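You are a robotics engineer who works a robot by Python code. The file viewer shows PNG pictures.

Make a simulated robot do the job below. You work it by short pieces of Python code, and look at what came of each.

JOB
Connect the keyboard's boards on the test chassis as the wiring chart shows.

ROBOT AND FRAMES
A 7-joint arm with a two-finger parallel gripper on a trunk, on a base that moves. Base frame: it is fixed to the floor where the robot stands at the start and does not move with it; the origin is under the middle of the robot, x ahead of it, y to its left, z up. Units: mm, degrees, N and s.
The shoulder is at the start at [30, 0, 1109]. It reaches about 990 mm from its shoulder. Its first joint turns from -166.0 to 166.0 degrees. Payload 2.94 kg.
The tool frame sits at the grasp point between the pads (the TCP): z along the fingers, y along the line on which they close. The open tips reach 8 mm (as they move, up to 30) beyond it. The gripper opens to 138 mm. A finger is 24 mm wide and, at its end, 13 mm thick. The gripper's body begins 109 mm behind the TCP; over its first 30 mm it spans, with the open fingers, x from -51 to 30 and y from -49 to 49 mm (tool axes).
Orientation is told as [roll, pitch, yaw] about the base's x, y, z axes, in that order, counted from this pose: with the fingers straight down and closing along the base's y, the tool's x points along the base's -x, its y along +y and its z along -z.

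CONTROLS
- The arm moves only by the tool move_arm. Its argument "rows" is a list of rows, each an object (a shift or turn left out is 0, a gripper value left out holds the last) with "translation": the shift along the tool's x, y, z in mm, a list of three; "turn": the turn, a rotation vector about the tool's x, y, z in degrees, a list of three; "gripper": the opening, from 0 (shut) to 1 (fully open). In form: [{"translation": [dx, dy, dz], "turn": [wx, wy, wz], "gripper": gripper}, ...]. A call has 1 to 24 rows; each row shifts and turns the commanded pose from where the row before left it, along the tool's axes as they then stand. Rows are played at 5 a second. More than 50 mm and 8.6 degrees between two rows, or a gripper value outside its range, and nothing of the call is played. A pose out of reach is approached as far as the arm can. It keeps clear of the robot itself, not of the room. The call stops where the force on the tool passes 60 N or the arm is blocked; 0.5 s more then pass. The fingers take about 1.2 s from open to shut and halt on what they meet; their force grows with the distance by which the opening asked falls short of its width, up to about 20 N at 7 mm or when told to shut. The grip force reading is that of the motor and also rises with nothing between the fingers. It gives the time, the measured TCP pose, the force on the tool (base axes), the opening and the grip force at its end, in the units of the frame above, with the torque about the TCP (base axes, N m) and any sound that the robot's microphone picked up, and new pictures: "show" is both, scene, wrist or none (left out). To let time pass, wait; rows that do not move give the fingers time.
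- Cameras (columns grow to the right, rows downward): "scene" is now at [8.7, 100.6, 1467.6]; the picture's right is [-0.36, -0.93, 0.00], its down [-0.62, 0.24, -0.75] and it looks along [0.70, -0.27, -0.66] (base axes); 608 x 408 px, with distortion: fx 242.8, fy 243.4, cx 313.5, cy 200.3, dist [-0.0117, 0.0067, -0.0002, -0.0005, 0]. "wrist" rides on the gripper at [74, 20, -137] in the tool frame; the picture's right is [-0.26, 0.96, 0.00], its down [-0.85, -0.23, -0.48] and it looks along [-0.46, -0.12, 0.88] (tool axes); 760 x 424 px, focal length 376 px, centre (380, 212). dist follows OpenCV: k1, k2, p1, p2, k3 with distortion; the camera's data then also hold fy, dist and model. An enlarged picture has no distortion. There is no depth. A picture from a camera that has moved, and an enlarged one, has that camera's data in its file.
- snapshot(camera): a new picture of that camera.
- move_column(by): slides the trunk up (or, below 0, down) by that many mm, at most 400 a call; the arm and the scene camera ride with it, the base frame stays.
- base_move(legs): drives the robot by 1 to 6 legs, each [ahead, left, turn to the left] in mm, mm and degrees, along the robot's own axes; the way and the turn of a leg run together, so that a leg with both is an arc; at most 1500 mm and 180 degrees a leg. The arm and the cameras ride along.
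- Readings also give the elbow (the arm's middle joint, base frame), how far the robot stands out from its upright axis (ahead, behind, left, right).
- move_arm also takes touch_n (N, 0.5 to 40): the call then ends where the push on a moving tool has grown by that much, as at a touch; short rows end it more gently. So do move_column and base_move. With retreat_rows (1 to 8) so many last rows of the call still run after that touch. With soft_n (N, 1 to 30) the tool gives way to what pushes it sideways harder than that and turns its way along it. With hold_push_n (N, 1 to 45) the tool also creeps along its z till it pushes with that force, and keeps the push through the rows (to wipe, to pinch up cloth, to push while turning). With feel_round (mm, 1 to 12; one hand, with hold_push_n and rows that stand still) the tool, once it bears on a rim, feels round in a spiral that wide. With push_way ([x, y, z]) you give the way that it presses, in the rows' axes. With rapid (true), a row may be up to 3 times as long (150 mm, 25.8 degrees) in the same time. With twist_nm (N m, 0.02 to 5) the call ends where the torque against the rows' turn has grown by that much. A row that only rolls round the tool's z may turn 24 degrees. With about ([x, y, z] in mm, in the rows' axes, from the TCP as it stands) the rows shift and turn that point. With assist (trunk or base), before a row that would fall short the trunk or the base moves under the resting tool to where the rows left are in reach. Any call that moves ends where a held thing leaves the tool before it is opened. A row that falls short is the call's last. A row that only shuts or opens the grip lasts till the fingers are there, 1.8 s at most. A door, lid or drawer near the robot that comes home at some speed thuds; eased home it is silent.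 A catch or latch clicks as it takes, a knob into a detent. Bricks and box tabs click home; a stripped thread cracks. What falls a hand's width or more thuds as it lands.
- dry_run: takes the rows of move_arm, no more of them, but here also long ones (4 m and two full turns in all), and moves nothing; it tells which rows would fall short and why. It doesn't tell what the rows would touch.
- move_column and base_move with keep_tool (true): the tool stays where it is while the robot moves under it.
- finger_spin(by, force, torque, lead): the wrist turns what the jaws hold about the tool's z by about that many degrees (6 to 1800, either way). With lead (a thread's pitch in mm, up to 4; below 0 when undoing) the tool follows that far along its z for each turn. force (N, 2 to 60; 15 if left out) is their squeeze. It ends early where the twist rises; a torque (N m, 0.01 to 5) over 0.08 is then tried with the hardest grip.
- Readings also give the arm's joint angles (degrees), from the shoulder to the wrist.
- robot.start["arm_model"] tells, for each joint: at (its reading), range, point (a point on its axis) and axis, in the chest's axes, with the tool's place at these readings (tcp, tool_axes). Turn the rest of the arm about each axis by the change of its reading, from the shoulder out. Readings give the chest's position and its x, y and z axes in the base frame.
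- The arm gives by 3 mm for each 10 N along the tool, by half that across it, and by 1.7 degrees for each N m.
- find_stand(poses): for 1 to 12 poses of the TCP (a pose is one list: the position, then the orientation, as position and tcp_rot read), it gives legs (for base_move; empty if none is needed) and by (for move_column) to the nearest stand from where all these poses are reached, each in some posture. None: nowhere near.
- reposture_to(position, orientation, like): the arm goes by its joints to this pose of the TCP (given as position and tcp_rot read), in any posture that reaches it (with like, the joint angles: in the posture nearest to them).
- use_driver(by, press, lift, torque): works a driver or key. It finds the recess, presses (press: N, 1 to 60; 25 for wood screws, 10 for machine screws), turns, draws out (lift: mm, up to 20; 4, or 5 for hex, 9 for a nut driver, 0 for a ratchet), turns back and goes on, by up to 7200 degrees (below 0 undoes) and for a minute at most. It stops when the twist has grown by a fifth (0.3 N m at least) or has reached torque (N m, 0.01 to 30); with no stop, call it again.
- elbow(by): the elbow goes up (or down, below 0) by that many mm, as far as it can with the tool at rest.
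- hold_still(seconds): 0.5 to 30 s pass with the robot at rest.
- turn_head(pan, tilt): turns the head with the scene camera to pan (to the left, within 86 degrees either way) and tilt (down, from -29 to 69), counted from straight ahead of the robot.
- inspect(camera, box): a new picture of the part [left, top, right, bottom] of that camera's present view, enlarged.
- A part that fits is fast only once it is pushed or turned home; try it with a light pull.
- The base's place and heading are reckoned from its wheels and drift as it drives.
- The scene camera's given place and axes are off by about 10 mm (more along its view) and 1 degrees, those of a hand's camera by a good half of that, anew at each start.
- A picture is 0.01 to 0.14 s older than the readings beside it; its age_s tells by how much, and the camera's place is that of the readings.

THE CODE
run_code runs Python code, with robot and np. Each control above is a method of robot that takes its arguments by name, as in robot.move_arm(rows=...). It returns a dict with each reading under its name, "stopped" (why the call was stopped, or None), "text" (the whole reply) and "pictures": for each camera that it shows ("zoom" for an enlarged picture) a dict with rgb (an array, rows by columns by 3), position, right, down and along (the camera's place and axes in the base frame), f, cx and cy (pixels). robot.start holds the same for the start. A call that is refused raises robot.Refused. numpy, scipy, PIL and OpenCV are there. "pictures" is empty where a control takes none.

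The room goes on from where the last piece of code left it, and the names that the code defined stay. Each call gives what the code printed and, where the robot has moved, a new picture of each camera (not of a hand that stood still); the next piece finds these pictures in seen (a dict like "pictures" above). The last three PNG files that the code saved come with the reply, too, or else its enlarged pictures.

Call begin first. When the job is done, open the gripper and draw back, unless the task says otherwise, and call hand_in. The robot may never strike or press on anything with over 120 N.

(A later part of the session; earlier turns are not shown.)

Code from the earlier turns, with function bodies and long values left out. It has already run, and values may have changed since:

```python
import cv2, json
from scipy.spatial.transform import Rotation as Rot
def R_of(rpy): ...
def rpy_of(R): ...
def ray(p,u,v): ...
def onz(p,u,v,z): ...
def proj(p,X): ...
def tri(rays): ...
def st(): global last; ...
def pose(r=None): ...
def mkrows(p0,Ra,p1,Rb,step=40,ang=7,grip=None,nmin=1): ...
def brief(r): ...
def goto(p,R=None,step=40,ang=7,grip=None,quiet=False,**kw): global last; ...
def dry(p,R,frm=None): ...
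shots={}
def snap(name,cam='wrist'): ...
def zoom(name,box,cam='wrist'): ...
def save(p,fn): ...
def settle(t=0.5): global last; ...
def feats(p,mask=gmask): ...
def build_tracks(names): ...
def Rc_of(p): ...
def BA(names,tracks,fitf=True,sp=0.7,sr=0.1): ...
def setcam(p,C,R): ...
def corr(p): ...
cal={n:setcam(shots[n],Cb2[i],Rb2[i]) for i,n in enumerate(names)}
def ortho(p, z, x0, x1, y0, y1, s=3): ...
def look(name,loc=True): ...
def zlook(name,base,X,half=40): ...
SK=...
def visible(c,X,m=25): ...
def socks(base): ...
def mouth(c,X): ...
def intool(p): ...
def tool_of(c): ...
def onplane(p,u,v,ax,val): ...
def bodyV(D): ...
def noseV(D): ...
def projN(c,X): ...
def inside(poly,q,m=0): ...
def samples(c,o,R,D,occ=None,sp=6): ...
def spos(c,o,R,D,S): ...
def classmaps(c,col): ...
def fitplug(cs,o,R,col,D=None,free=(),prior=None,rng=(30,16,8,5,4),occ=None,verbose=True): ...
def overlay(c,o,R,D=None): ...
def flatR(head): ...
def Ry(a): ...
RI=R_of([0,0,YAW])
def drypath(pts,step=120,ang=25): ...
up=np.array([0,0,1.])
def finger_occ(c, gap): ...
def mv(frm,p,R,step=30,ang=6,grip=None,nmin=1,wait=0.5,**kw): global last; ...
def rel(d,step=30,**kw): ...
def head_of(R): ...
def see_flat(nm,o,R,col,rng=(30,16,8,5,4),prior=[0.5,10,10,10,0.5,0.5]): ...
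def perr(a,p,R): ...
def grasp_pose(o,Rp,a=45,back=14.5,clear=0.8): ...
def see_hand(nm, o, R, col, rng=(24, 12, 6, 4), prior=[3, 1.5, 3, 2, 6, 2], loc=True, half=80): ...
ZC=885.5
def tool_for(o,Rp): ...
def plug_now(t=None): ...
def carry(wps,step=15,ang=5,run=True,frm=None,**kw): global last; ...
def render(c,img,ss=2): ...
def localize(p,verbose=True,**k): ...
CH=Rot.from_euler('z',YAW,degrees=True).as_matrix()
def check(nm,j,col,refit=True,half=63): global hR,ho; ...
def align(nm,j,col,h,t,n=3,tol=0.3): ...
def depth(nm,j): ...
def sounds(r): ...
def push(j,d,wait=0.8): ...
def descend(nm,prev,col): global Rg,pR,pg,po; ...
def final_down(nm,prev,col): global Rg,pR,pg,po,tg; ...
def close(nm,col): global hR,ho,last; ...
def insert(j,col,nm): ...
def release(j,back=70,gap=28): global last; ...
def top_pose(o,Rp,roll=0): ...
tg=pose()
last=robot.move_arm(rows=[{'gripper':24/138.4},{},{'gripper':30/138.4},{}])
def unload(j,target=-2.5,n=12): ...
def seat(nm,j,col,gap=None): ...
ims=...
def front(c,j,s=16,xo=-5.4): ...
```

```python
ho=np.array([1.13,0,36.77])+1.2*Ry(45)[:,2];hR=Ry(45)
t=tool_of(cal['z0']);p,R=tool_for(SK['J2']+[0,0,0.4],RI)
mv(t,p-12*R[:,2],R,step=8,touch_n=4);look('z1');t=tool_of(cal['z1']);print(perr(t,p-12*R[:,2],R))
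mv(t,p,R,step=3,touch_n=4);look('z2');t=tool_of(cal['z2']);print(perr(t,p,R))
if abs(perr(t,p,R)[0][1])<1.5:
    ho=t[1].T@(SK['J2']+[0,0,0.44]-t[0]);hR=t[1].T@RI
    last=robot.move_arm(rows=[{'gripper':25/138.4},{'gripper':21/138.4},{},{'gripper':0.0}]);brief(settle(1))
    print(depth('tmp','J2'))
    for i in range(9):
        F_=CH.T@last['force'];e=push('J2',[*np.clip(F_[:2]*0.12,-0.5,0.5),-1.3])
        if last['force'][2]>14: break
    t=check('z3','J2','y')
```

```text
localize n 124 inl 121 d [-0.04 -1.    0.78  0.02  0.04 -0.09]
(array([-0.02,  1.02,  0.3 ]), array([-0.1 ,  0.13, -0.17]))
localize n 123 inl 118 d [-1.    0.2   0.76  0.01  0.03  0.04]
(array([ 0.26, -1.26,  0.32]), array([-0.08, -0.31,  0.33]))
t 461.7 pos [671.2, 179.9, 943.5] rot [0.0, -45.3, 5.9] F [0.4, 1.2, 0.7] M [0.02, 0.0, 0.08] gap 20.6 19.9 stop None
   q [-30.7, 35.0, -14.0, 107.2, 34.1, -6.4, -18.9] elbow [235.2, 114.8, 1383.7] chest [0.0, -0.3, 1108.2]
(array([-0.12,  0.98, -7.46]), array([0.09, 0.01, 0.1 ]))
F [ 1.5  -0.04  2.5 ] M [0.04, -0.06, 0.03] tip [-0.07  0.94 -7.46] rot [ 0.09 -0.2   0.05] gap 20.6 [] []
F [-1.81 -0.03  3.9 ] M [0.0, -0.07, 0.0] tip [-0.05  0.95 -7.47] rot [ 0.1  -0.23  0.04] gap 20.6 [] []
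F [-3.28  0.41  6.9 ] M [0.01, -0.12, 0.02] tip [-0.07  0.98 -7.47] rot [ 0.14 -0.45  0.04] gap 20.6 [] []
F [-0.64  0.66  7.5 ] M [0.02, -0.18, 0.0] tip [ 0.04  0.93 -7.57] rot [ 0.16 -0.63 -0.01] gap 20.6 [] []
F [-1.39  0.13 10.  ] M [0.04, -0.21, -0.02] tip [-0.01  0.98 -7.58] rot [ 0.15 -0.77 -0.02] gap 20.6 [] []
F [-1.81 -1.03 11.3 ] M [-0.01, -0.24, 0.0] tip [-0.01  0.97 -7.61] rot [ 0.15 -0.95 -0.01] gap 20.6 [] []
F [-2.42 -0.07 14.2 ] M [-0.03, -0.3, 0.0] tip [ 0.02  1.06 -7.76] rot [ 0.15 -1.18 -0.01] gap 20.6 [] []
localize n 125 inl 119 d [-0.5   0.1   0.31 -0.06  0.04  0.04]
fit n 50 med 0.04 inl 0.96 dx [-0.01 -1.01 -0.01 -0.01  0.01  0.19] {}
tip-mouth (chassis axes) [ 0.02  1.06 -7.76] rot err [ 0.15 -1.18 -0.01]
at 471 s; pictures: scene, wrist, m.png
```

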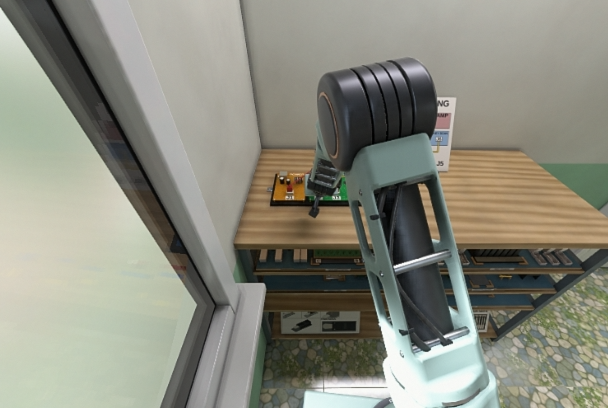

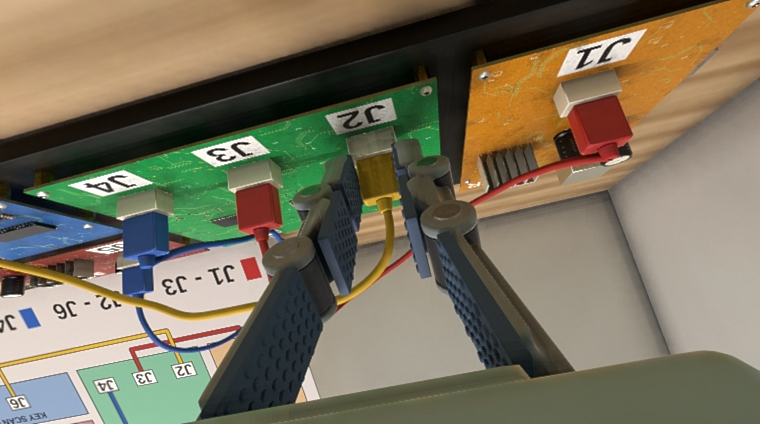

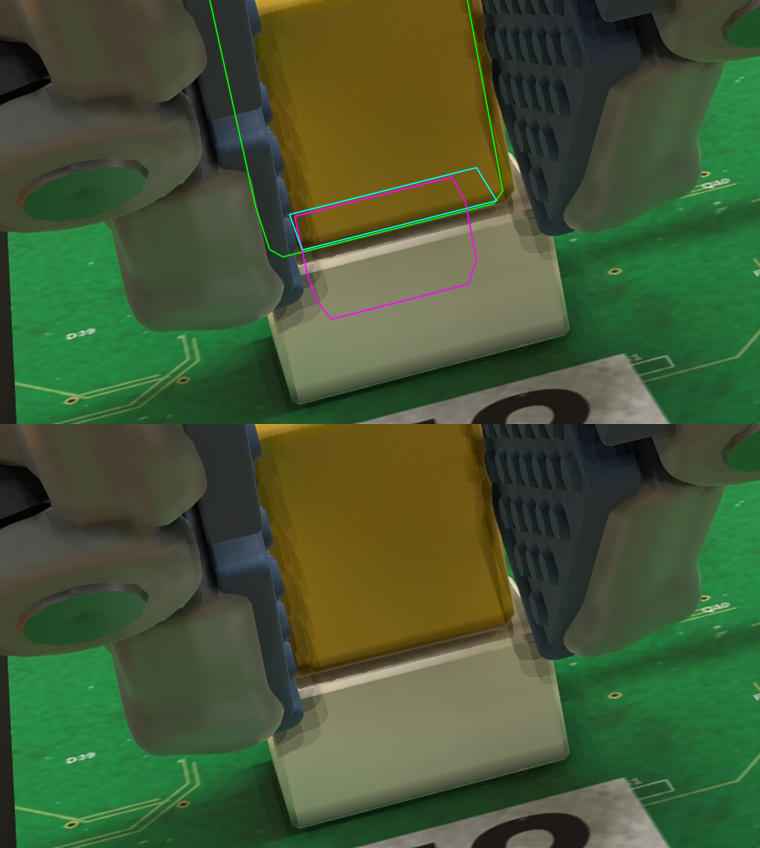

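```python
for i in range(3):
    F_=CH.T@last['force'];e=push('J2',[*np.clip(F_[:2]*0.15,-0.6,0.6),-1.0])
    if last['force'][2]>18: break
unload('J2',target=4)
release('J2',back=70,gap=30)
look('z4');zlook('z4z','z4',SK['J2']+[0,0,10],63);seat('z4z','J2','y')
save(np.hstack([front(cal['z0z'],'J2'),front(cal['z4z'],'J2'),front(cal['j0z'],'J3')]),'m.png')
```

```text
F [-2.8   0.17 13.1 ] M [-0.04, -0.33, 0.01] tip [ 0.02  1.07 -7.77] rot [ 0.14 -1.18 -0.01] gap 20.6 [] []
F [-1.46  1.55 13.3 ] M [0.05, -0.36, 0.03] tip [ 0.03  1.05 -7.8 ] rot [ 0.21 -1.39  0.08] gap 20.0 [] []
F [-1.56  0.45 14.8 ] M [-0.03, -0.4, 0.01] tip [-0.03  1.19 -7.94] rot [ 0.15 -1.47  0.01] gap 20.0 [] []
F [-0.12 -0.19 12.2 ] M [-0.02, -0.35, 0.02] tip [ 0.02  1.17 -7.96] rot [ 0.13 -1.25 -0.06] gap 20.0 [] []
F [0.84 0.42 8.6 ] M [-0.02, -0.27, 0.02] tip [-0.08  1.2  -7.93] rot [ 0.16 -0.98  0.07] gap 20.0 [] []
F [0.11 0.09 8.9 ] M [0.01, -0.33, 0.03] tip [-0.11  1.22 -7.93] rot [ 0.11 -0.96  0.  ] gap 20.0 [] []
F [ 1.8  -0.07  8.  ] M [0.01, -0.31, -0.01] tip [ 0.    1.12 -7.95] rot [ 0.13 -0.93 -0.02] gap 20.0 [] []
F [2.16 0.5  5.5 ] M [0.01, -0.25, 0.01] tip [-0.13  1.2  -7.92] rot [ 0.07 -0.66  0.01] gap 20.0 [] []
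F [1.36 0.57 3.5 ] M [0.02, -0.17, 0.01] tip [-0.1   1.17 -7.91] rot [ 0.07 -0.54  0.04] gap 20.0 [] []
F [1.58 0.75 3.  ] M [0.01, -0.19, 0.02] tip [-0.13  1.18 -7.9 ] rot [ 0.07 -0.53  0.04] gap 20.0 [] []
[]
t 487.2 pos [669.2, 179.4, 940.4] rot [-0.1, -45.3, 5.9] F [0.3, -0.5, 0.4] M [0.02, 0.0, -0.01] gap 29.7 0.1 stop None
   q [-30.8, 35.2, -13.9, 107.5, 34.0, -6.9, -18.7] elbow [234.4, 110.4, 1382.4] chest [-1.4, -1.0, 1108.7]
None []
t 490.9 pos [623.2, 175.2, 987.5] rot [-0.1, -45.3, 5.9] F [-0.4, 0.3, -0.8] M [0.01, 0.01, -0.01] gap 29.7 0.0 stop None
   q [-41.5, 25.4, -24.1, 116.1, 37.0, -4.1, -20.3] elbow [175.8, 109.5, 1418.2] chest [-1.4, -1.0, 1108.7]
localize n 99 inl 98 d [-0.51 -0.27  0.58 -0.04 -0.01 -0.01]
J2 [ 0.01  0.09 -0.03] [ 0.08  0.01 -0.06]
at 491 s; pictures: scene, wrist, m.png
```

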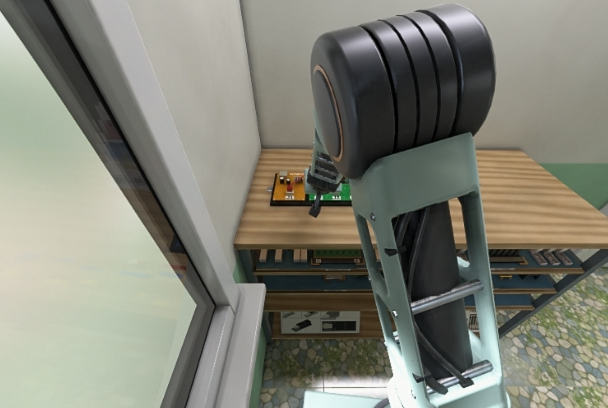

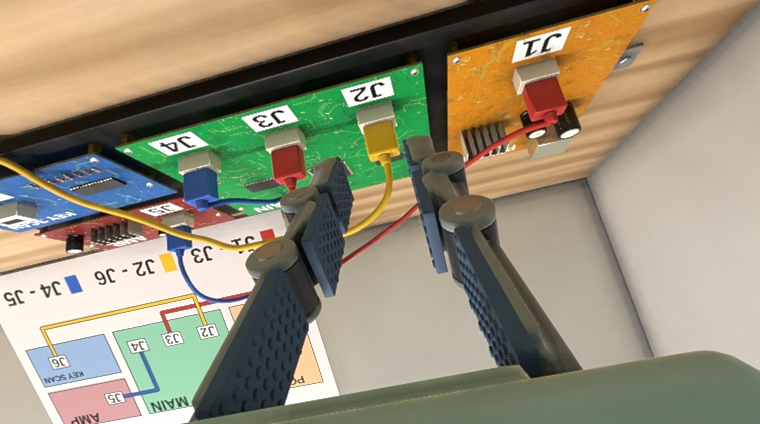

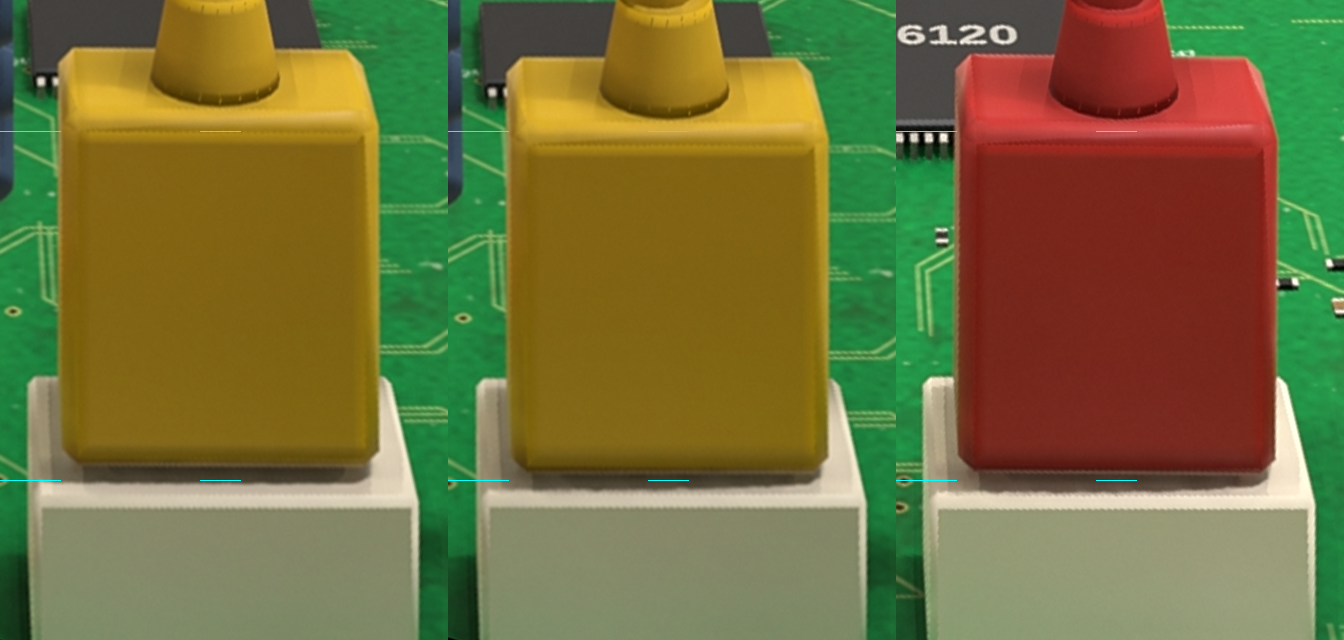

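```python
goto([575,172,1060],[0,-35,5],step=15)
goto([560,60,1085],[0,-10,10],step=20)
goto([585,-130,1060],[0,0,40],step=22,ang=6,grip=1);brief(settle())
look('A0')
```

```text
t 492.6 pos [572.2, 171.3, 1063.4] rot [0.1, -35.0, 4.9] F [0.4, -0.8, 1.4] M [-0.03, 0.07, 0.03] gap 29.7 0.0 stop None
   q [-76.3, 23.7, -65.9, 111.8, 32.5, 25.9, -11.3] elbow [96.5, 145.4, 1432.6] chest [0.4, -0.1, 1108.6]
t 494.3 pos [560.4, 59.9, 1082.8] rot [0.1, -10.1, 9.9] F [-0.5, 0.7, -0.3] M [0.0, -0.02, 0.03] gap 29.7 0.1 stop None
   q [-48.3, 28.2, -58.2, 91.8, 29.3, 64.8, -25.3] elbow [173.5, 118.9, 1419.3] chest [0.1, -0.1, 1108.6]
t 496.5 pos [583.2, -130.0, 1061.0] rot [0.1, 0.0, 40.2] F [-0.4, 0.0, 0.0] M [-0.01, 0.01, 0.03] gap 137.2 0.1 stop None
   q [-14.6, 40.0, -47.9, 73.1, 29.1, 79.1, -71.9] elbow [275.8, 36.9, 1369.7] chest [0.1, 0.1, 1108.9]
t 497.0 pos [583.1, -130.1, 1060.6] rot [0.0, 0.1, 40.2] F [0.0, 0.3, 0.1] M [0.01, 0.01, -0.02] gap 137.2 0.0 stop None
   q [-14.8, 39.9, -48.0, 73.3, 29.1, 78.9, -71.8] elbow [275.4, 36.6, 1370.8] chest [0.3, -0.1, 1108.9]
localize n 98 inl 96 d [ 0.36 -0.34 -0.16 -0.13  0.01 -0.04]
at 497 s; pictures: scene, wrist
```

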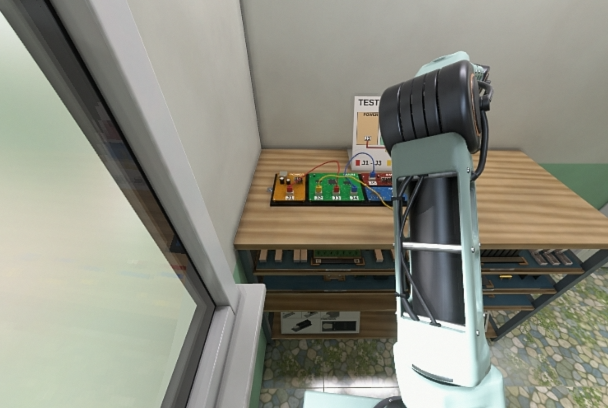

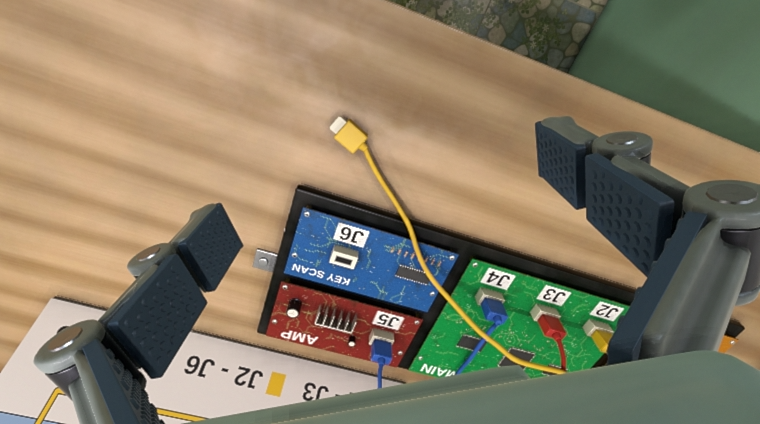

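```python
A=onz(cal['A0'],337,124,886);B=onz(cal['A0'],361,146,888);print(A,B)
hd=np.degrees(np.arctan2(*(A-B)[1::-1]));o0=A-(A-B)/np.linalg.norm(A-B)*4;o0[2]=ZC
zlook('A0z','A0',(A+B)/2,63)
po,pR,_=fitplug([cal['A0z']],o0,flatR(hd),'y',prior=[0.3,10,10,10,1,1],rng=(45,30,16,8,5,4));print(po,head_of(pR),pR)
save(overlay(cal['A0z'],po,pR),'s.png')
pR=flatR(head_of(pR));po[2]=ZC
pg,Rg=grasp_pose(po,pR);W_=np.linalg.norm(pg-272*Rg[:,2]-[30,0,1109]);print(pg,rpy_of(Rg),W_)
drypath([(pg+100*up,Rg),(pg,Rg)])
if W_<695:
    goto(pg+100*up,Rg,grip=29/138.4,step=15,ang=5);settle()
    goto(pg+45*up,Rg,step=10,touch_n=4,quiet=True);brief(settle())
    po,pR=see_flat('A1',po,pR,'y');print(po,head_of(pR));pR=flatR(head_of(pR));po[2]=ZC
    pg,Rg=grasp_pose(po,pR); print(perr(tool_of(cal['A1']),pg,Rg))
```

```text
[ 613.31 -154.03  886.  ] [ 621.83 -127.94  888.  ]
fit n 108 med 0.43 inl 0.93 dx [ 0.02  0.19 -0.41  0.33 -0.23 -0.37] {}
[ 614.5  -149.78  885.52] -107.75769286142624 [[ 0.   -0.95 -0.3 ]
 [-0.01  0.3  -0.95]
 [ 1.    0.01 -0.  ]]
[ 622.69 -124.19  910.34] [ 0.   45.   72.24] 654.0487385076526
4 every row is in reach
t 499.7 pos [623.2, -124.4, 1010.0] rot [0.0, 45.0, 72.1] F [0.3, 0.5, 0.6] M [0.02, 0.01, 0.0] gap 28.6 0.0 stop None
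   q [-26.6, 64.1, -53.0, 54.7, 2.0, 84.2, -80.3] elbow [340.5, 125.0, 1246.4] chest [0.3, -0.1, 1108.1]
t 503.4 pos [623.2, -122.6, 955.6] rot [0.0, 44.9, 72.0] F [0.4, -0.3, 0.4] M [-0.02, 0.03, 0.0] gap 28.6 0.0 stop None
   q [-26.8, 67.5, -50.9, 57.3, 2.6, 79.6, -77.0] elbow [344.6, 127.5, 1225.3] chest [0.3, -0.1, 1108.1]
localize n 54 inl 49 d [ 0.31  0.46  1.01  0.01 -0.07  0.07]
fit n 91 med 0.45 inl 0.97 dx [-0.17 -0.28 -0.28 -0.07 -0.03  0.03] {}
[ 614.85 -149.61  885.33] -107.82818335992462
(array([ 0.62,  1.82, 44.94]), array([ 0.15, -0.15, -0.1 ]))
at 503 s; pictures: scene, wrist, s.png, m.png
```

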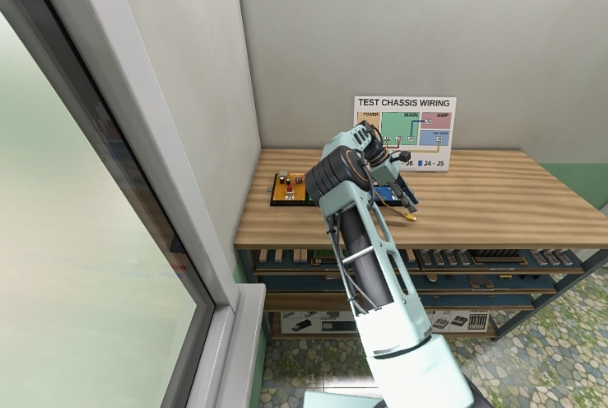

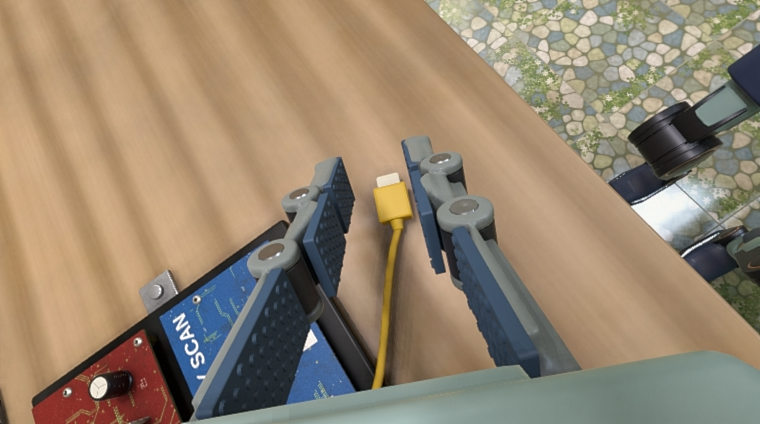

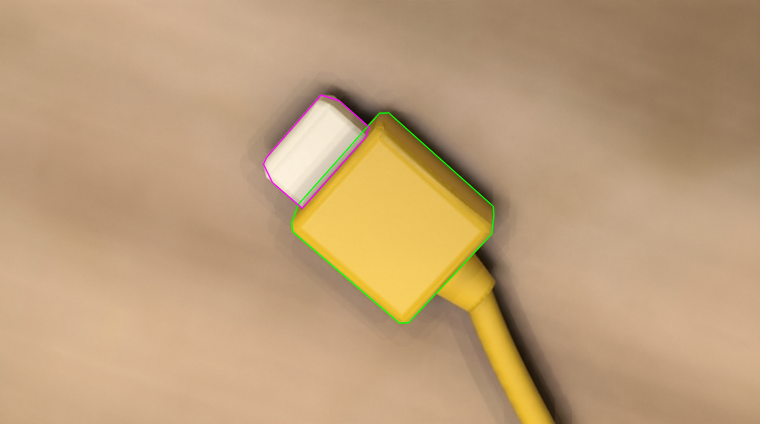

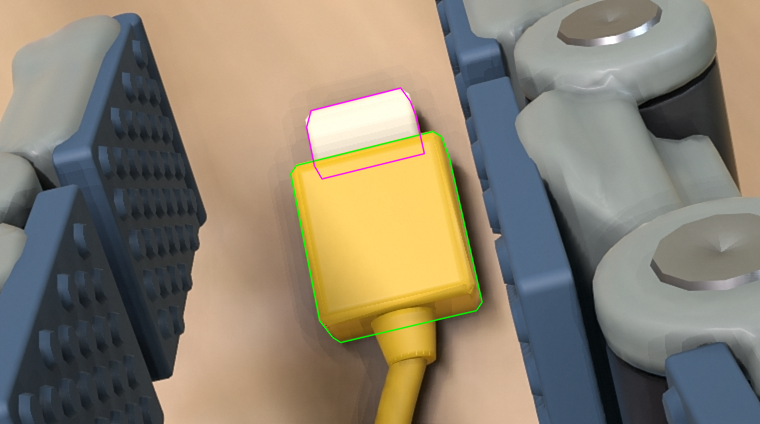

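```python
descend('A2','A1','y')
final_down('A3','A2','y')
e=perr(tg,pg,Rg)[0]
if abs(last['force'][2])<2 and np.abs(e).max()<1.8: close('A4','y')
```

```text
t 505.9 pos [622.0, -126.2, 918.5] rot [-0.3, 45.3, 71.9] F [0.5, -0.1, -0.2] M [0.02, 0.0, -0.03] gap 28.6 0.1 stop None
   q [-26.6, 70.4, -49.6, 58.2, 2.8, 76.6, -74.7] elbow [351.2, 128.6, 1207.3] chest [0.3, -0.1, 1108.1]
localize n 65 inl 60 d [ 0.32  0.96  0.99 -0.   -0.06  0.09]
fit n 143 med 0.6 inl 0.79 dx [-0.28 -0.08  0.06 -0.73 -0.1   0.02] {}
[ 614.91 -149.69  885.22] -108.5584389900788
(array([-0.56, -0.48,  7.89]), array([-0.27, -0.21,  0.67]))
t 508.3 pos [622.1, -123.4, 909.8] rot [0.2, 45.4, 72.4] F [0.4, 0.0, -0.2] M [0.01, 0.01, -0.02] gap 28.6 0.1 stop None
   q [-27.0, 72.0, -51.1, 57.8, 4.8, 76.4, -75.5] elbow [356.1, 133.6, 1198.8] chest [0.3, -0.1, 1109.1]
localize n 73 inl 67 d [ 0.83  0.86 -0.66  0.02 -0.01  0.03]
fit n 151 med 0.59 inl 0.79 dx [-0.04  0.24  0.01  0.11 -0.03  0.04] {}
[ 614.68 -149.63  885.46] (array([0.17, 0.4 , 0.69]), array([-0.33,  0.23,  0.78]))
t 510.9 pos [622.1, -123.4, 909.8] rot [0.2, 45.4, 72.4] F [-0.5, 0.4, 0.0] M [0.01, 0.0, 0.01] gap 20.0 19.9 stop None
   q [-27.0, 72.0, -51.1, 57.8, 4.8, 76.4, -75.5] elbow [356.1, 133.6, 1198.8] chest [0.3, -0.1, 1109.1]
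expected [ 1.    0.   37.37]
localize n 80 inl 74 d [ 0.77  0.91 -0.7   0.01 -0.02  0.01]
fit n 77 med 0.06 inl 0.86 dx [ 0.05  0.05 -0.07 -0.01 -0.06  0.11] {}
in hand [ 0.99  0.05 37.29] [ 0.03 44.55  0.11]
at 511 s; pictures: scene, wrist, m.png
```

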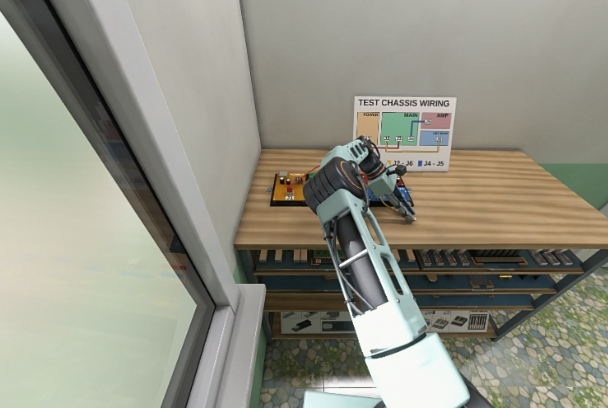

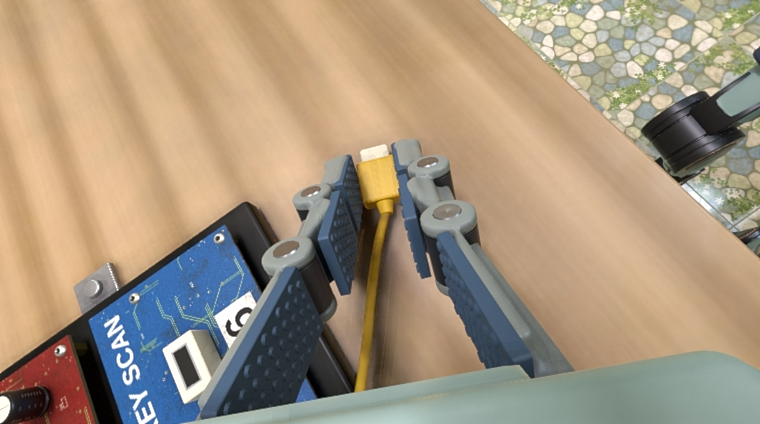

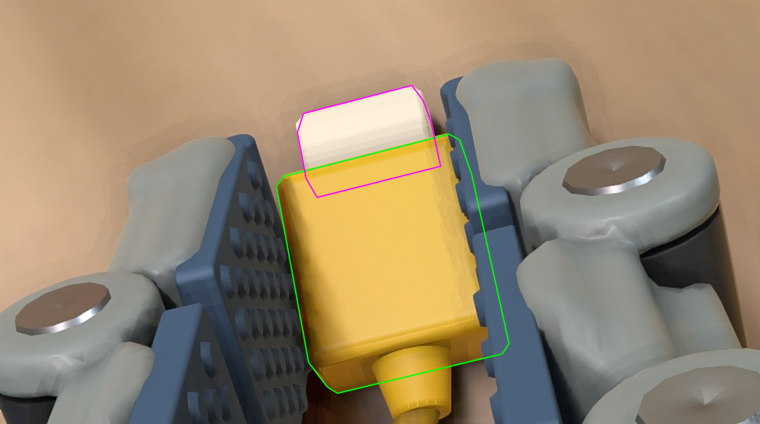

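```python
o,Rp=plug_now()
wp=[(o+[5,12,45],Rp),([645,-110,970],RI)]
rows=carry(wp,ang=6.2,run=False);print(robot.dry_run(rows=rows[:24])['text'])
carry(wp,ang=5.5)
snap('B0');save(shots['B0']['rgb'][::-1,::-1].copy(),'s.png')
carry([(SK['J6']+[0,0,45],RI),(SK['J6']+[0,0,16],RI)],step=8)
t=check('B1','J6','y')
```

```text
rows 22 zmin 891.4
every row is in reach
rows 24 zmin 891.4
t 516.7 pos [620.5, -112.7, 996.6] rot [0.1, -44.8, 5.6] F [-0.8, 0.1, 0.2] M [-0.05, 0.02, 0.01] gap 20.0 19.5 stop None
   q [-1.4, 23.1, -23.1, 117.2, 96.1, 24.4, -109.0] elbow [201.7, -10.2, 1423.7] chest [0.3, -0.1, 1108.6]
rows 14 zmin 927.3
t 520.6 pos [697.5, -104.2, 956.9] rot [0.0, -44.2, 5.5] F [0.2, 1.0, -0.5] M [0.03, 0.02, -0.03] gap 20.0 20.0 stop None
   q [-1.0, 36.0, -20.0, 103.0, 95.4, 23.1, -102.8] elbow [268.7, -7.2, 1380.1] chest [0.3, -0.1, 1108.6]
localize n 106 inl 92 d [ 0.13  0.99  0.2   0.03  0.09 -0.08]
fit n 87 med 0.57 inl 0.75 dx [ 0.06  0.05 -0.09  0.56  1.16 -0.32] {}
tip-mouth (chassis axes) [-0.86 -0.13  7.91] rot err [ 0.01  0.34 -0.05]
at 521 s; pictures: scene, wrist, s.png, m.png
```

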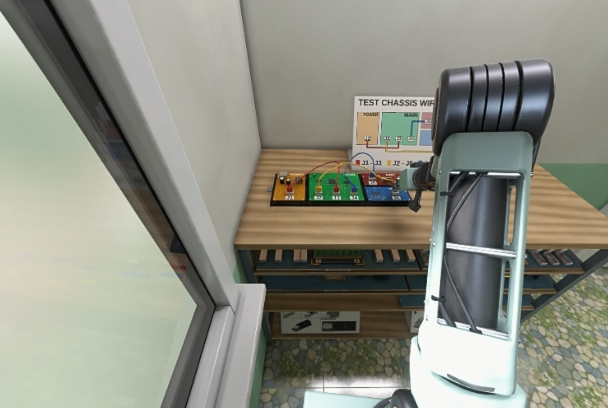

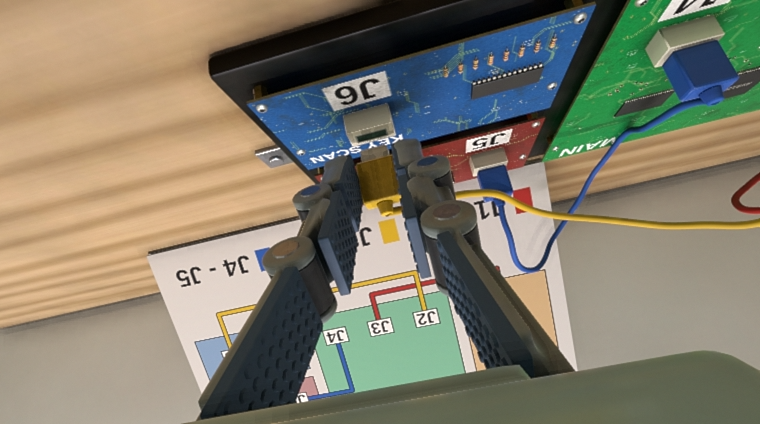

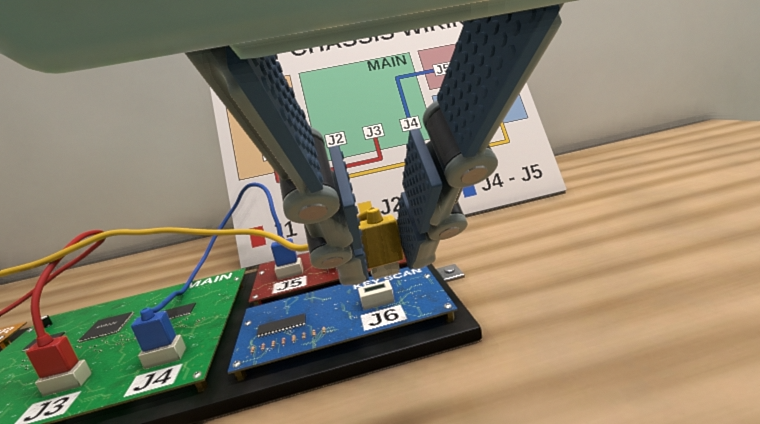

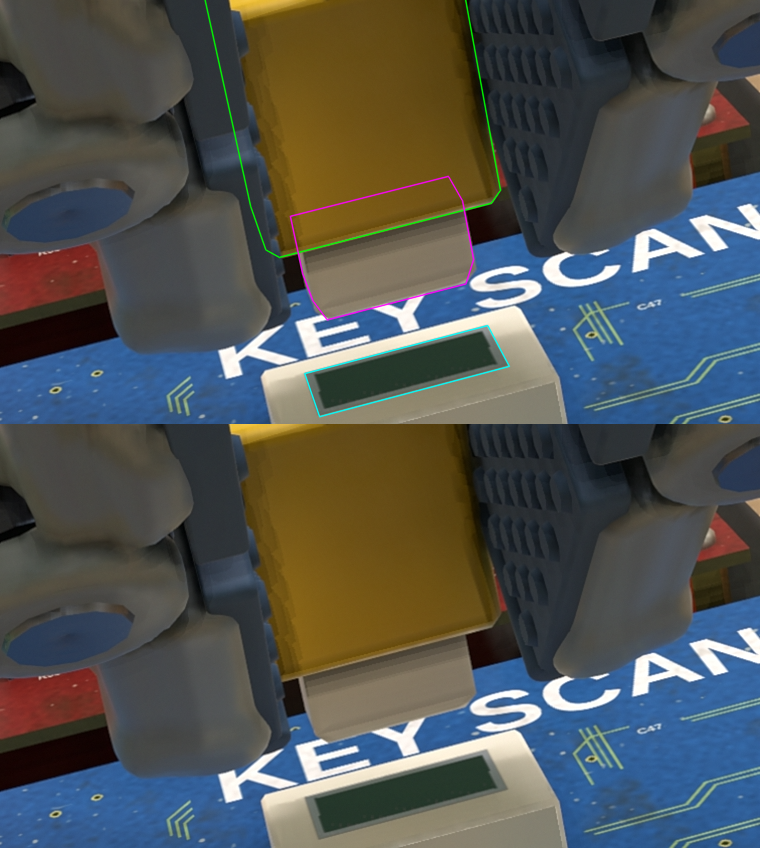

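```python
t=align('B2','J6','y',2,t,n=1)
t=insert('J6','y','B3')
```

```text
localize n 95 inl 81 d [-0.47  0.72  0.41 -0.07  0.05 -0.02]
tip-mouth (chassis axes) [-0.59 -0.25  1.85] rot err [ 0.05 -0.13 -0.  ]
t 522.0 pos [696.4, -105.4, 950.8] rot [0.2, -44.7, 5.4] F [-0.3, -0.1, 0.2] M [-0.02, -0.02, 0.0] gap 20.0 19.8 stop None
   q [-0.6, 36.6, -19.6, 103.5, 99.4, 23.2, -106.9] elbow [268.4, -8.8, 1380.5] chest [0.3, -0.1, 1108.6]
F [1.12 0.19 0.9 ] M [0.01, 0.0, 0.0] tip [-0.05 -0.24  0.09] rot [ 0.08 -0.19 -0.  ] gap 20.0 [] []
F [ 2.78 -0.37  2.1 ] M [0.01, -0.11, 0.01] tip [-0.12 -0.2  -0.42] rot [ 0.09 -0.36 -0.  ] gap 20.0 [] []
F [ 0.54 -1.76  3.7 ] M [-0.02, -0.11, 0.02] tip [-0.26 -0.13 -1.4 ] rot [ 0.   -0.34 -0.15] gap 20.0 [] []
F [0.21 0.08 5.6 ] M [-0.01, -0.15, 0.01] tip [-0.25 -0.15 -1.82] rot [ 0.12 -0.51 -0.1 ] gap 20.0 [] []
F [0.43 0.26 5.4 ] M [-0.03, -0.09, -0.03] tip [-0.29 -0.16 -1.87] rot [ 0.12 -0.53 -0.08] gap 20.0 [] []
F [-2.04 -0.31  7.2 ] M [0.04, -0.13, 0.02] tip [-0.04 -0.09 -3.  ] rot [ 0.16 -0.5  -0.01] gap 20.0 [] []
F [-0.07  0.31  8.3 ] M [0.05, -0.17, -0.02] tip [-0.18 -0.07 -3.41] rot [ 0.15 -0.75 -0.06] gap 20.0 [] []
F [-0.14 -0.39 10.2 ] M [0.03, -0.2, -0.04] tip [-0.13 -0.07 -3.93] rot [ 0.21 -0.8   0.01] gap 20.0 [] []
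F [0.04 0.4  8.8 ] M [-0.01, -0.19, -0.04] tip [-0.06 -0.04 -6.65] rot [ 0.17 -0.68 -0.  ] gap 20.0 ['heard: snap'] []
F [ 1.35 -0.63  8.7 ] M [0.0, -0.19, -0.02] tip [-0.07 -0.02 -7.85] rot [ 0.14 -0.69  0.02] gap 20.0 [] []
F [0.33 0.27 9.2 ] M [0.03, -0.21, 0.02] tip [-0.11 -0.04 -8.05] rot [ 0.17 -0.84 -0.02] gap 20.0 [] []
F [-3.5   0.13 12.9 ] M [0.07, -0.25, -0.02] tip [-0.12 -0.04 -8.05] rot [ 0.2  -0.92  0.  ] gap 20.0 [] []
seated
localize n 82 inl 76 d [-1.31  0.07 -0.21 -0.04  0.09  0.07]
fit n 52 med 0.01 inl 0.9 dx [-0.02  0.12 -0.15  0.48 -0.    0.01] {}
tip-mouth (chassis axes) [-0.12 -0.04 -8.05] rot err [ 0.2  -0.92 -0.  ]
at 541 s; pictures: scene, wrist, m.png
```

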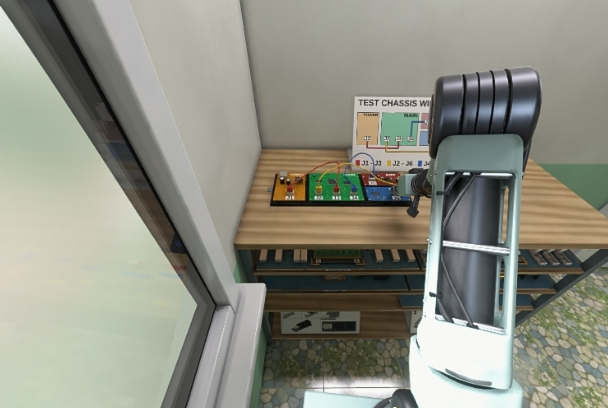

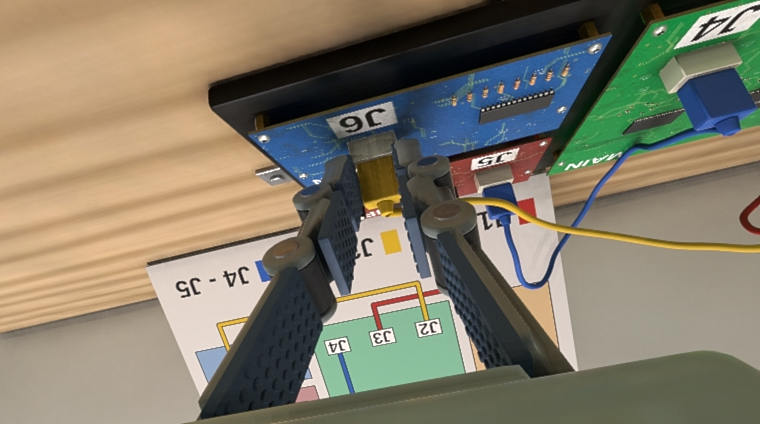

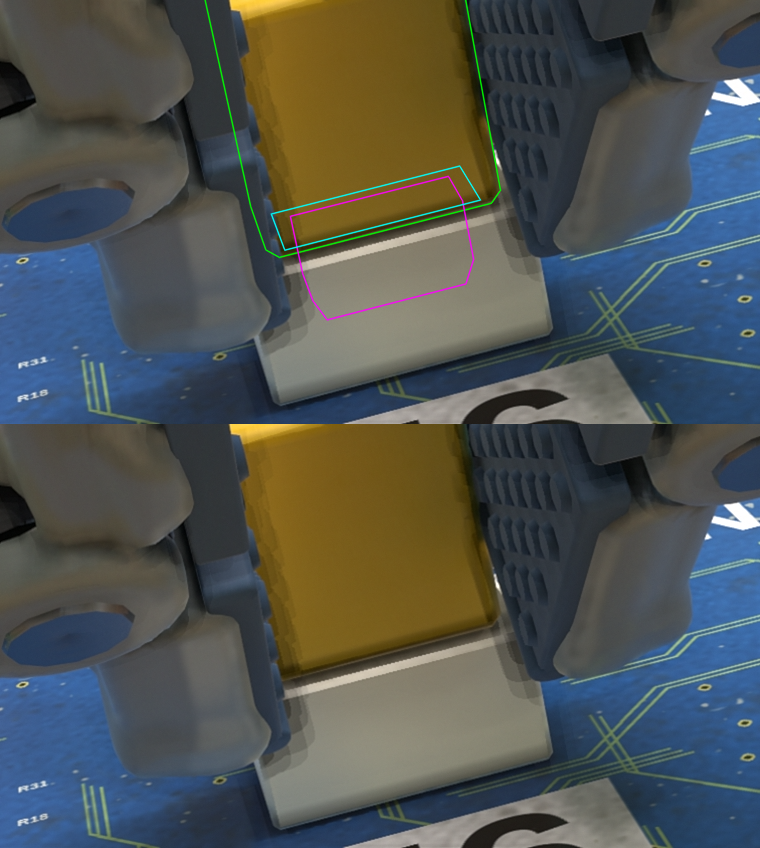

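```python
unload('J6',target=-2)
release('J6',back=80,gap=30)
COL=dict(J1='r',J2='y',J3='r',J4='b',J5='b',J6='y')
look('C0');fr={}
for j in['J6','J5']:
    zlook('C'+j,'C0',SK[j]+[0,0,10],63);seat('C'+j,j,COL[j]);fr[j]=front(cal['C'+j],j,10)
goto([575,-100,1010],[0,-42,5],step=15,grip=1,quiet=True)
goto([575,70,1010],[0,-42,5],step=20,quiet=True);brief(settle(2))
look('C1')
for j in['J4','J3']:
    zlook('C'+j,'C1',SK[j]+[0,0,10],63);seat('C'+j,j,COL[j]);fr[j]=front(cal['C'+j],j,10)
goto([575,215,1010],[0,-42,5],step=20,quiet=True);brief(settle(1))
look('C2')
for j in['J2','J1']:
    zlook('C'+j,'C2',SK[j]+[0,0,10],63);seat('C'+j,j,COL[j]);fr[j]=front(cal['C'+j],j,10)
save(np.hstack([fr[j] for j in sorted(fr)]),'m.png');save(shots['C1']['rgb'][::-1,::-1].copy(),'s.png')
```

```text
F [-2.08  0.3  10.3 ] M [0.07, -0.17, 0.03] tip [-0.15 -0.03 -8.05] rot [ 0.14 -0.73  0.01] gap 20.0 [] []
F [0.55 0.45 6.  ] M [0.06, -0.12, 0.03] tip [-0.07 -0.04 -8.13] rot [ 0.15 -0.51 -0.04] gap 20.0 [] []
F [0.92 0.21 3.2 ] M [0.04, -0.13, -0.05] tip [-0.04 -0.05 -8.16] rot [ 0.13 -0.36 -0.05] gap 20.0 [] []
F [ 0.54  0.35 -2.5 ] M [-0.01, 0.04, -0.02] tip [ 0.05 -0.02 -8.21] rot [0.12 0.02 0.06] gap 20.0 [] []
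F [-1.28  2.33 -3.  ] M [0.05, 0.08, 0.07] tip [-0.18 -0.03 -8.06] rot [0.14 0.04 0.1 ] gap 20.0 [] []
[]
t 552.0 pos [697.8, -105.7, 940.1] rot [0.1, -44.6, 5.6] F [0.1, 0.3, -0.2] M [0.01, -0.04, 0.01] gap 29.7 0.0 stop None
   q [-0.4, 37.9, -19.5, 103.3, 101.6, 23.7, -109.0] elbow [275.4, -7.5, 1371.4] chest [0.3, -0.1, 1109.9]
None []
t 556.2 pos [641.9, -110.1, 995.5] rot [0.1, -44.6, 5.6] F [0.6, 1.5, -0.2] M [-0.01, -0.01, -0.03] gap 29.7 0.2 stop None
   q [-0.8, 25.6, -21.6, 113.2, 93.1, 23.7, -104.6] elbow [212.1, -9.3, 1420.4] chest [0.3, -0.1, 1109.9]
localize n 84 inl 76 d [-1.17 -0.03 -0.59 -0.01  0.12 -0.05]
J6 [ 0.   -0.41 -0.03] [-0.29  0.01 -0.13]
J5 [0.   0.02 0.05] [ 0.    0.01 -0.01]
t 561.9 pos [575.5, 69.2, 1009.1] rot [-0.1, -41.8, 5.2] F [-0.8, -0.6, 0.3] M [-0.01, 0.02, -0.01] gap 138.1 0.0 stop None
   q [-27.1, 13.5, -20.4, 126.2, 108.2, 2.2, -103.6] elbow [139.0, 42.8, 1450.8] chest [0.3, -0.1, 1109.9]
localize n 89 inl 83 d [-0.79  0.47  0.39 -0.09  0.02  0.04]
J4 [ 0.   -0.06 -0.05] [-0.15 -0.02 -0.01]
J3 [0.01 0.13 0.03] [0.37 0.07 0.27]
t 564.9 pos [572.6, 216.1, 1010.3] rot [0.0, -42.0, 5.1] F [-0.9, -0.2, 1.0] M [-0.01, -0.02, 0.03] gap 138.1 0.0 stop None
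   q [-44.9, 19.3, -18.6, 117.4, 118.0, -11.3, -97.6] elbow [144.2, 99.2, 1439.3] chest [0.3, -0.1, 1109.9]
localize n 85 inl 78 d [ 0.01  0.65 -0.42  0.02  0.04 -0.08]
J2 [-0.    0.02 -0.01] [-0.21 -0.01  0.04]
J1 [-0.01  0.1  -0.21] [ 0.04  0.01 -0.19]
at 565 s; pictures: scene, wrist, m.png, s.png
```

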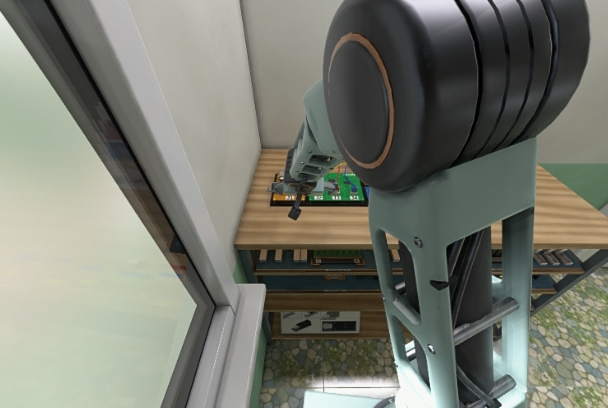

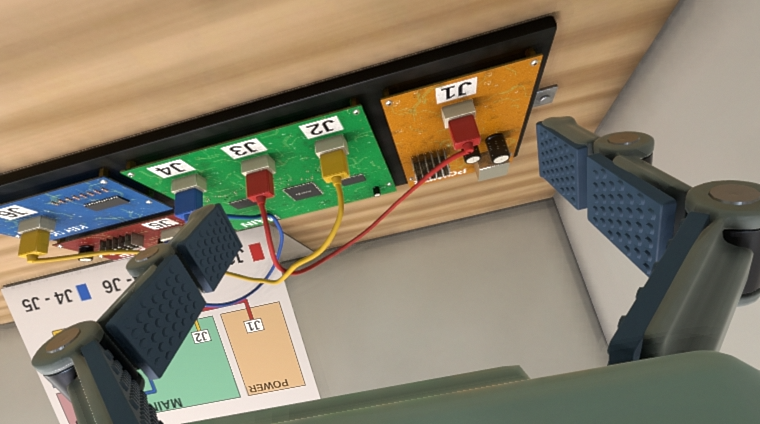

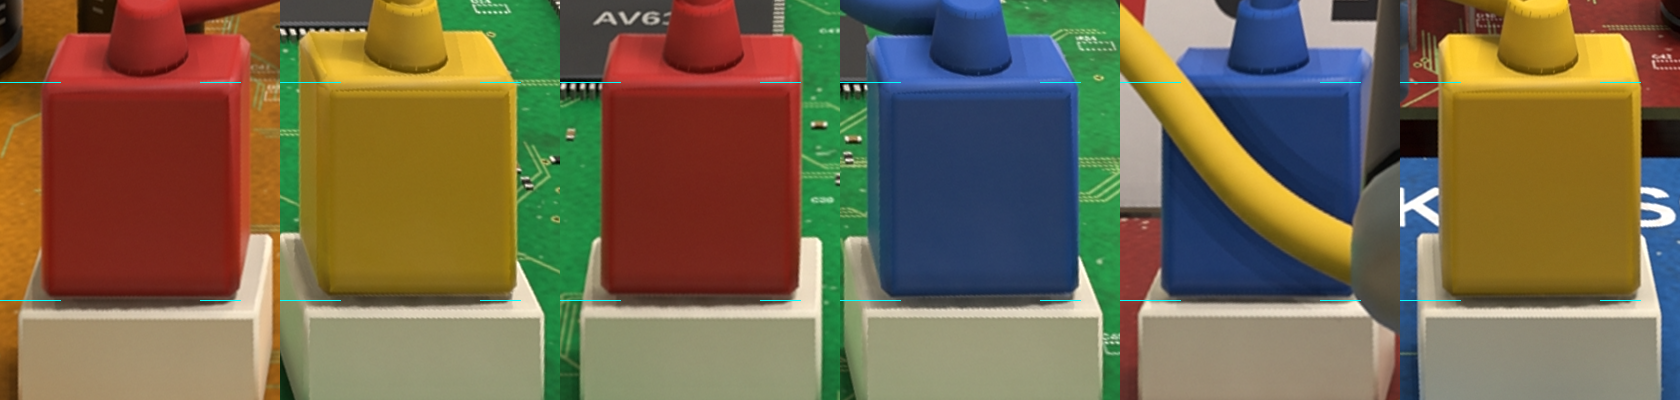

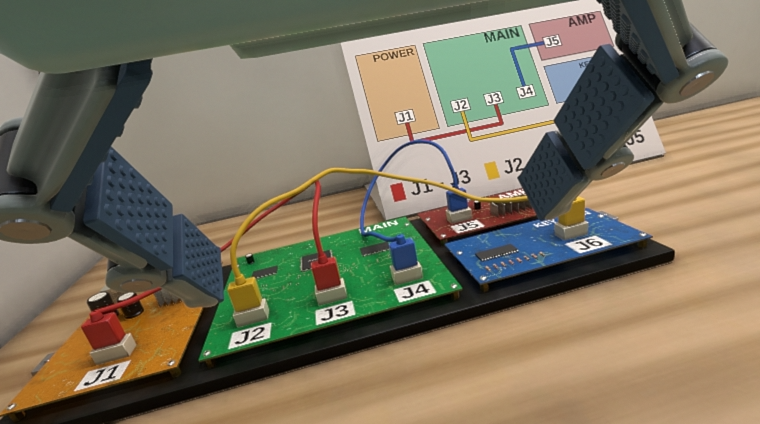

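```python
goto([560,150,1090],[0,-20,5],step=20)
goto([520,-50,1140],[0,0,0],step=25)
goto([420,-310,1160],[0,0,0],step=30);brief(settle(5));print(sounds(last))
zoom('fin',[255,85,465,225],'scene');
```

```text
t 566.5 pos [561.7, 150.9, 1090.8] rot [0.0, -20.1, 5.1] F [0.2, -0.1, 0.2] M [0.0, 0.0, -0.04] gap 138.1 0.1 stop None
   q [2.4, 16.0, 24.7, 97.7, 164.4, -49.2, -156.6] elbow [159.0, 8.6, 1445.3] chest [0.2, -0.0, 1109.8]
t 568.7 pos [517.9, -49.4, 1138.5] rot [0.2, 0.3, -0.1] F [-0.2, 0.6, 0.6] M [0.01, 0.0, -0.01] gap 138.1 0.1 stop None
   q [47.4, 27.1, 59.7, 82.9, 156.9, -83.5, -167.6] elbow [173.2, -113.3, 1421.4] chest [0.4, -0.0, 1109.4]
t 571.2 pos [421.1, -309.7, 1161.1] rot [-0.6, -0.6, -0.7] F [0.4, -0.2, -1.0] M [0.01, 0.03, -0.02] gap 138.1 0.1 stop None
   q [82.6, 65.2, 112.8, 79.7, 111.9, -114.4, -172.4] elbow [104.7, -312.6, 1275.3] chest [-0.3, -0.2, 1109.9]
t 576.2 pos [420.9, -309.6, 1161.5] rot [-0.6, -0.5, -0.7] F [-0.1, -0.3, 0.4] M [0.03, 0.01, -0.01] gap 138.1 0.1 stop None
   q [82.5, 65.1, 112.7, 79.7, 112.0, -114.4, -172.4] elbow [102.5, -314.0, 1275.8] chest [-0.4, -0.1, 1109.9]
[]
at 576 s; pictures: scene, wrist, 1025_zoom.png
```

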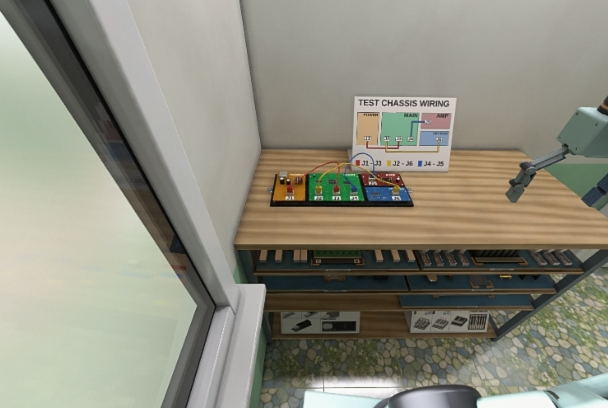

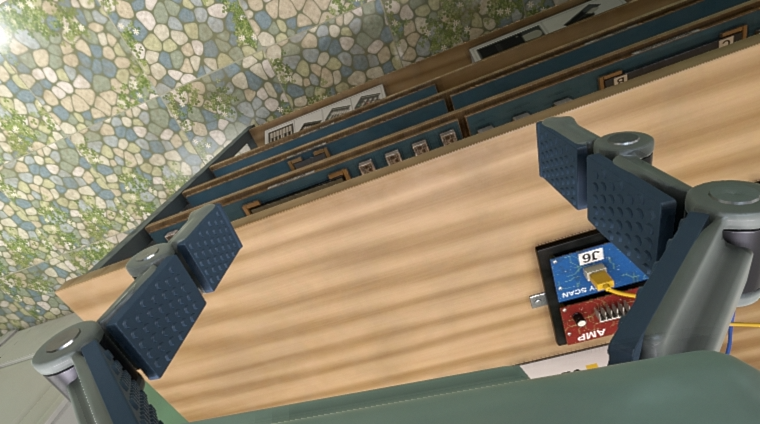

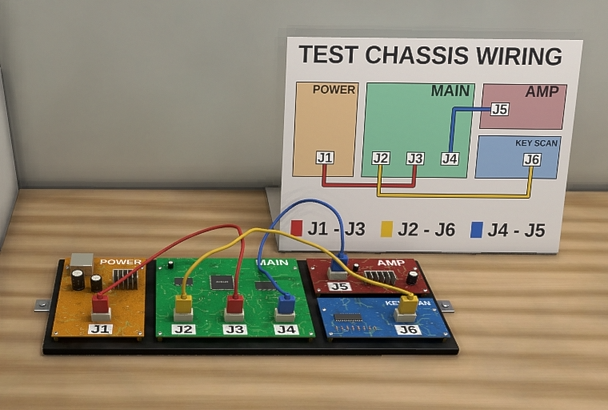

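Request:
hand_in()

```text
Handed in.
```

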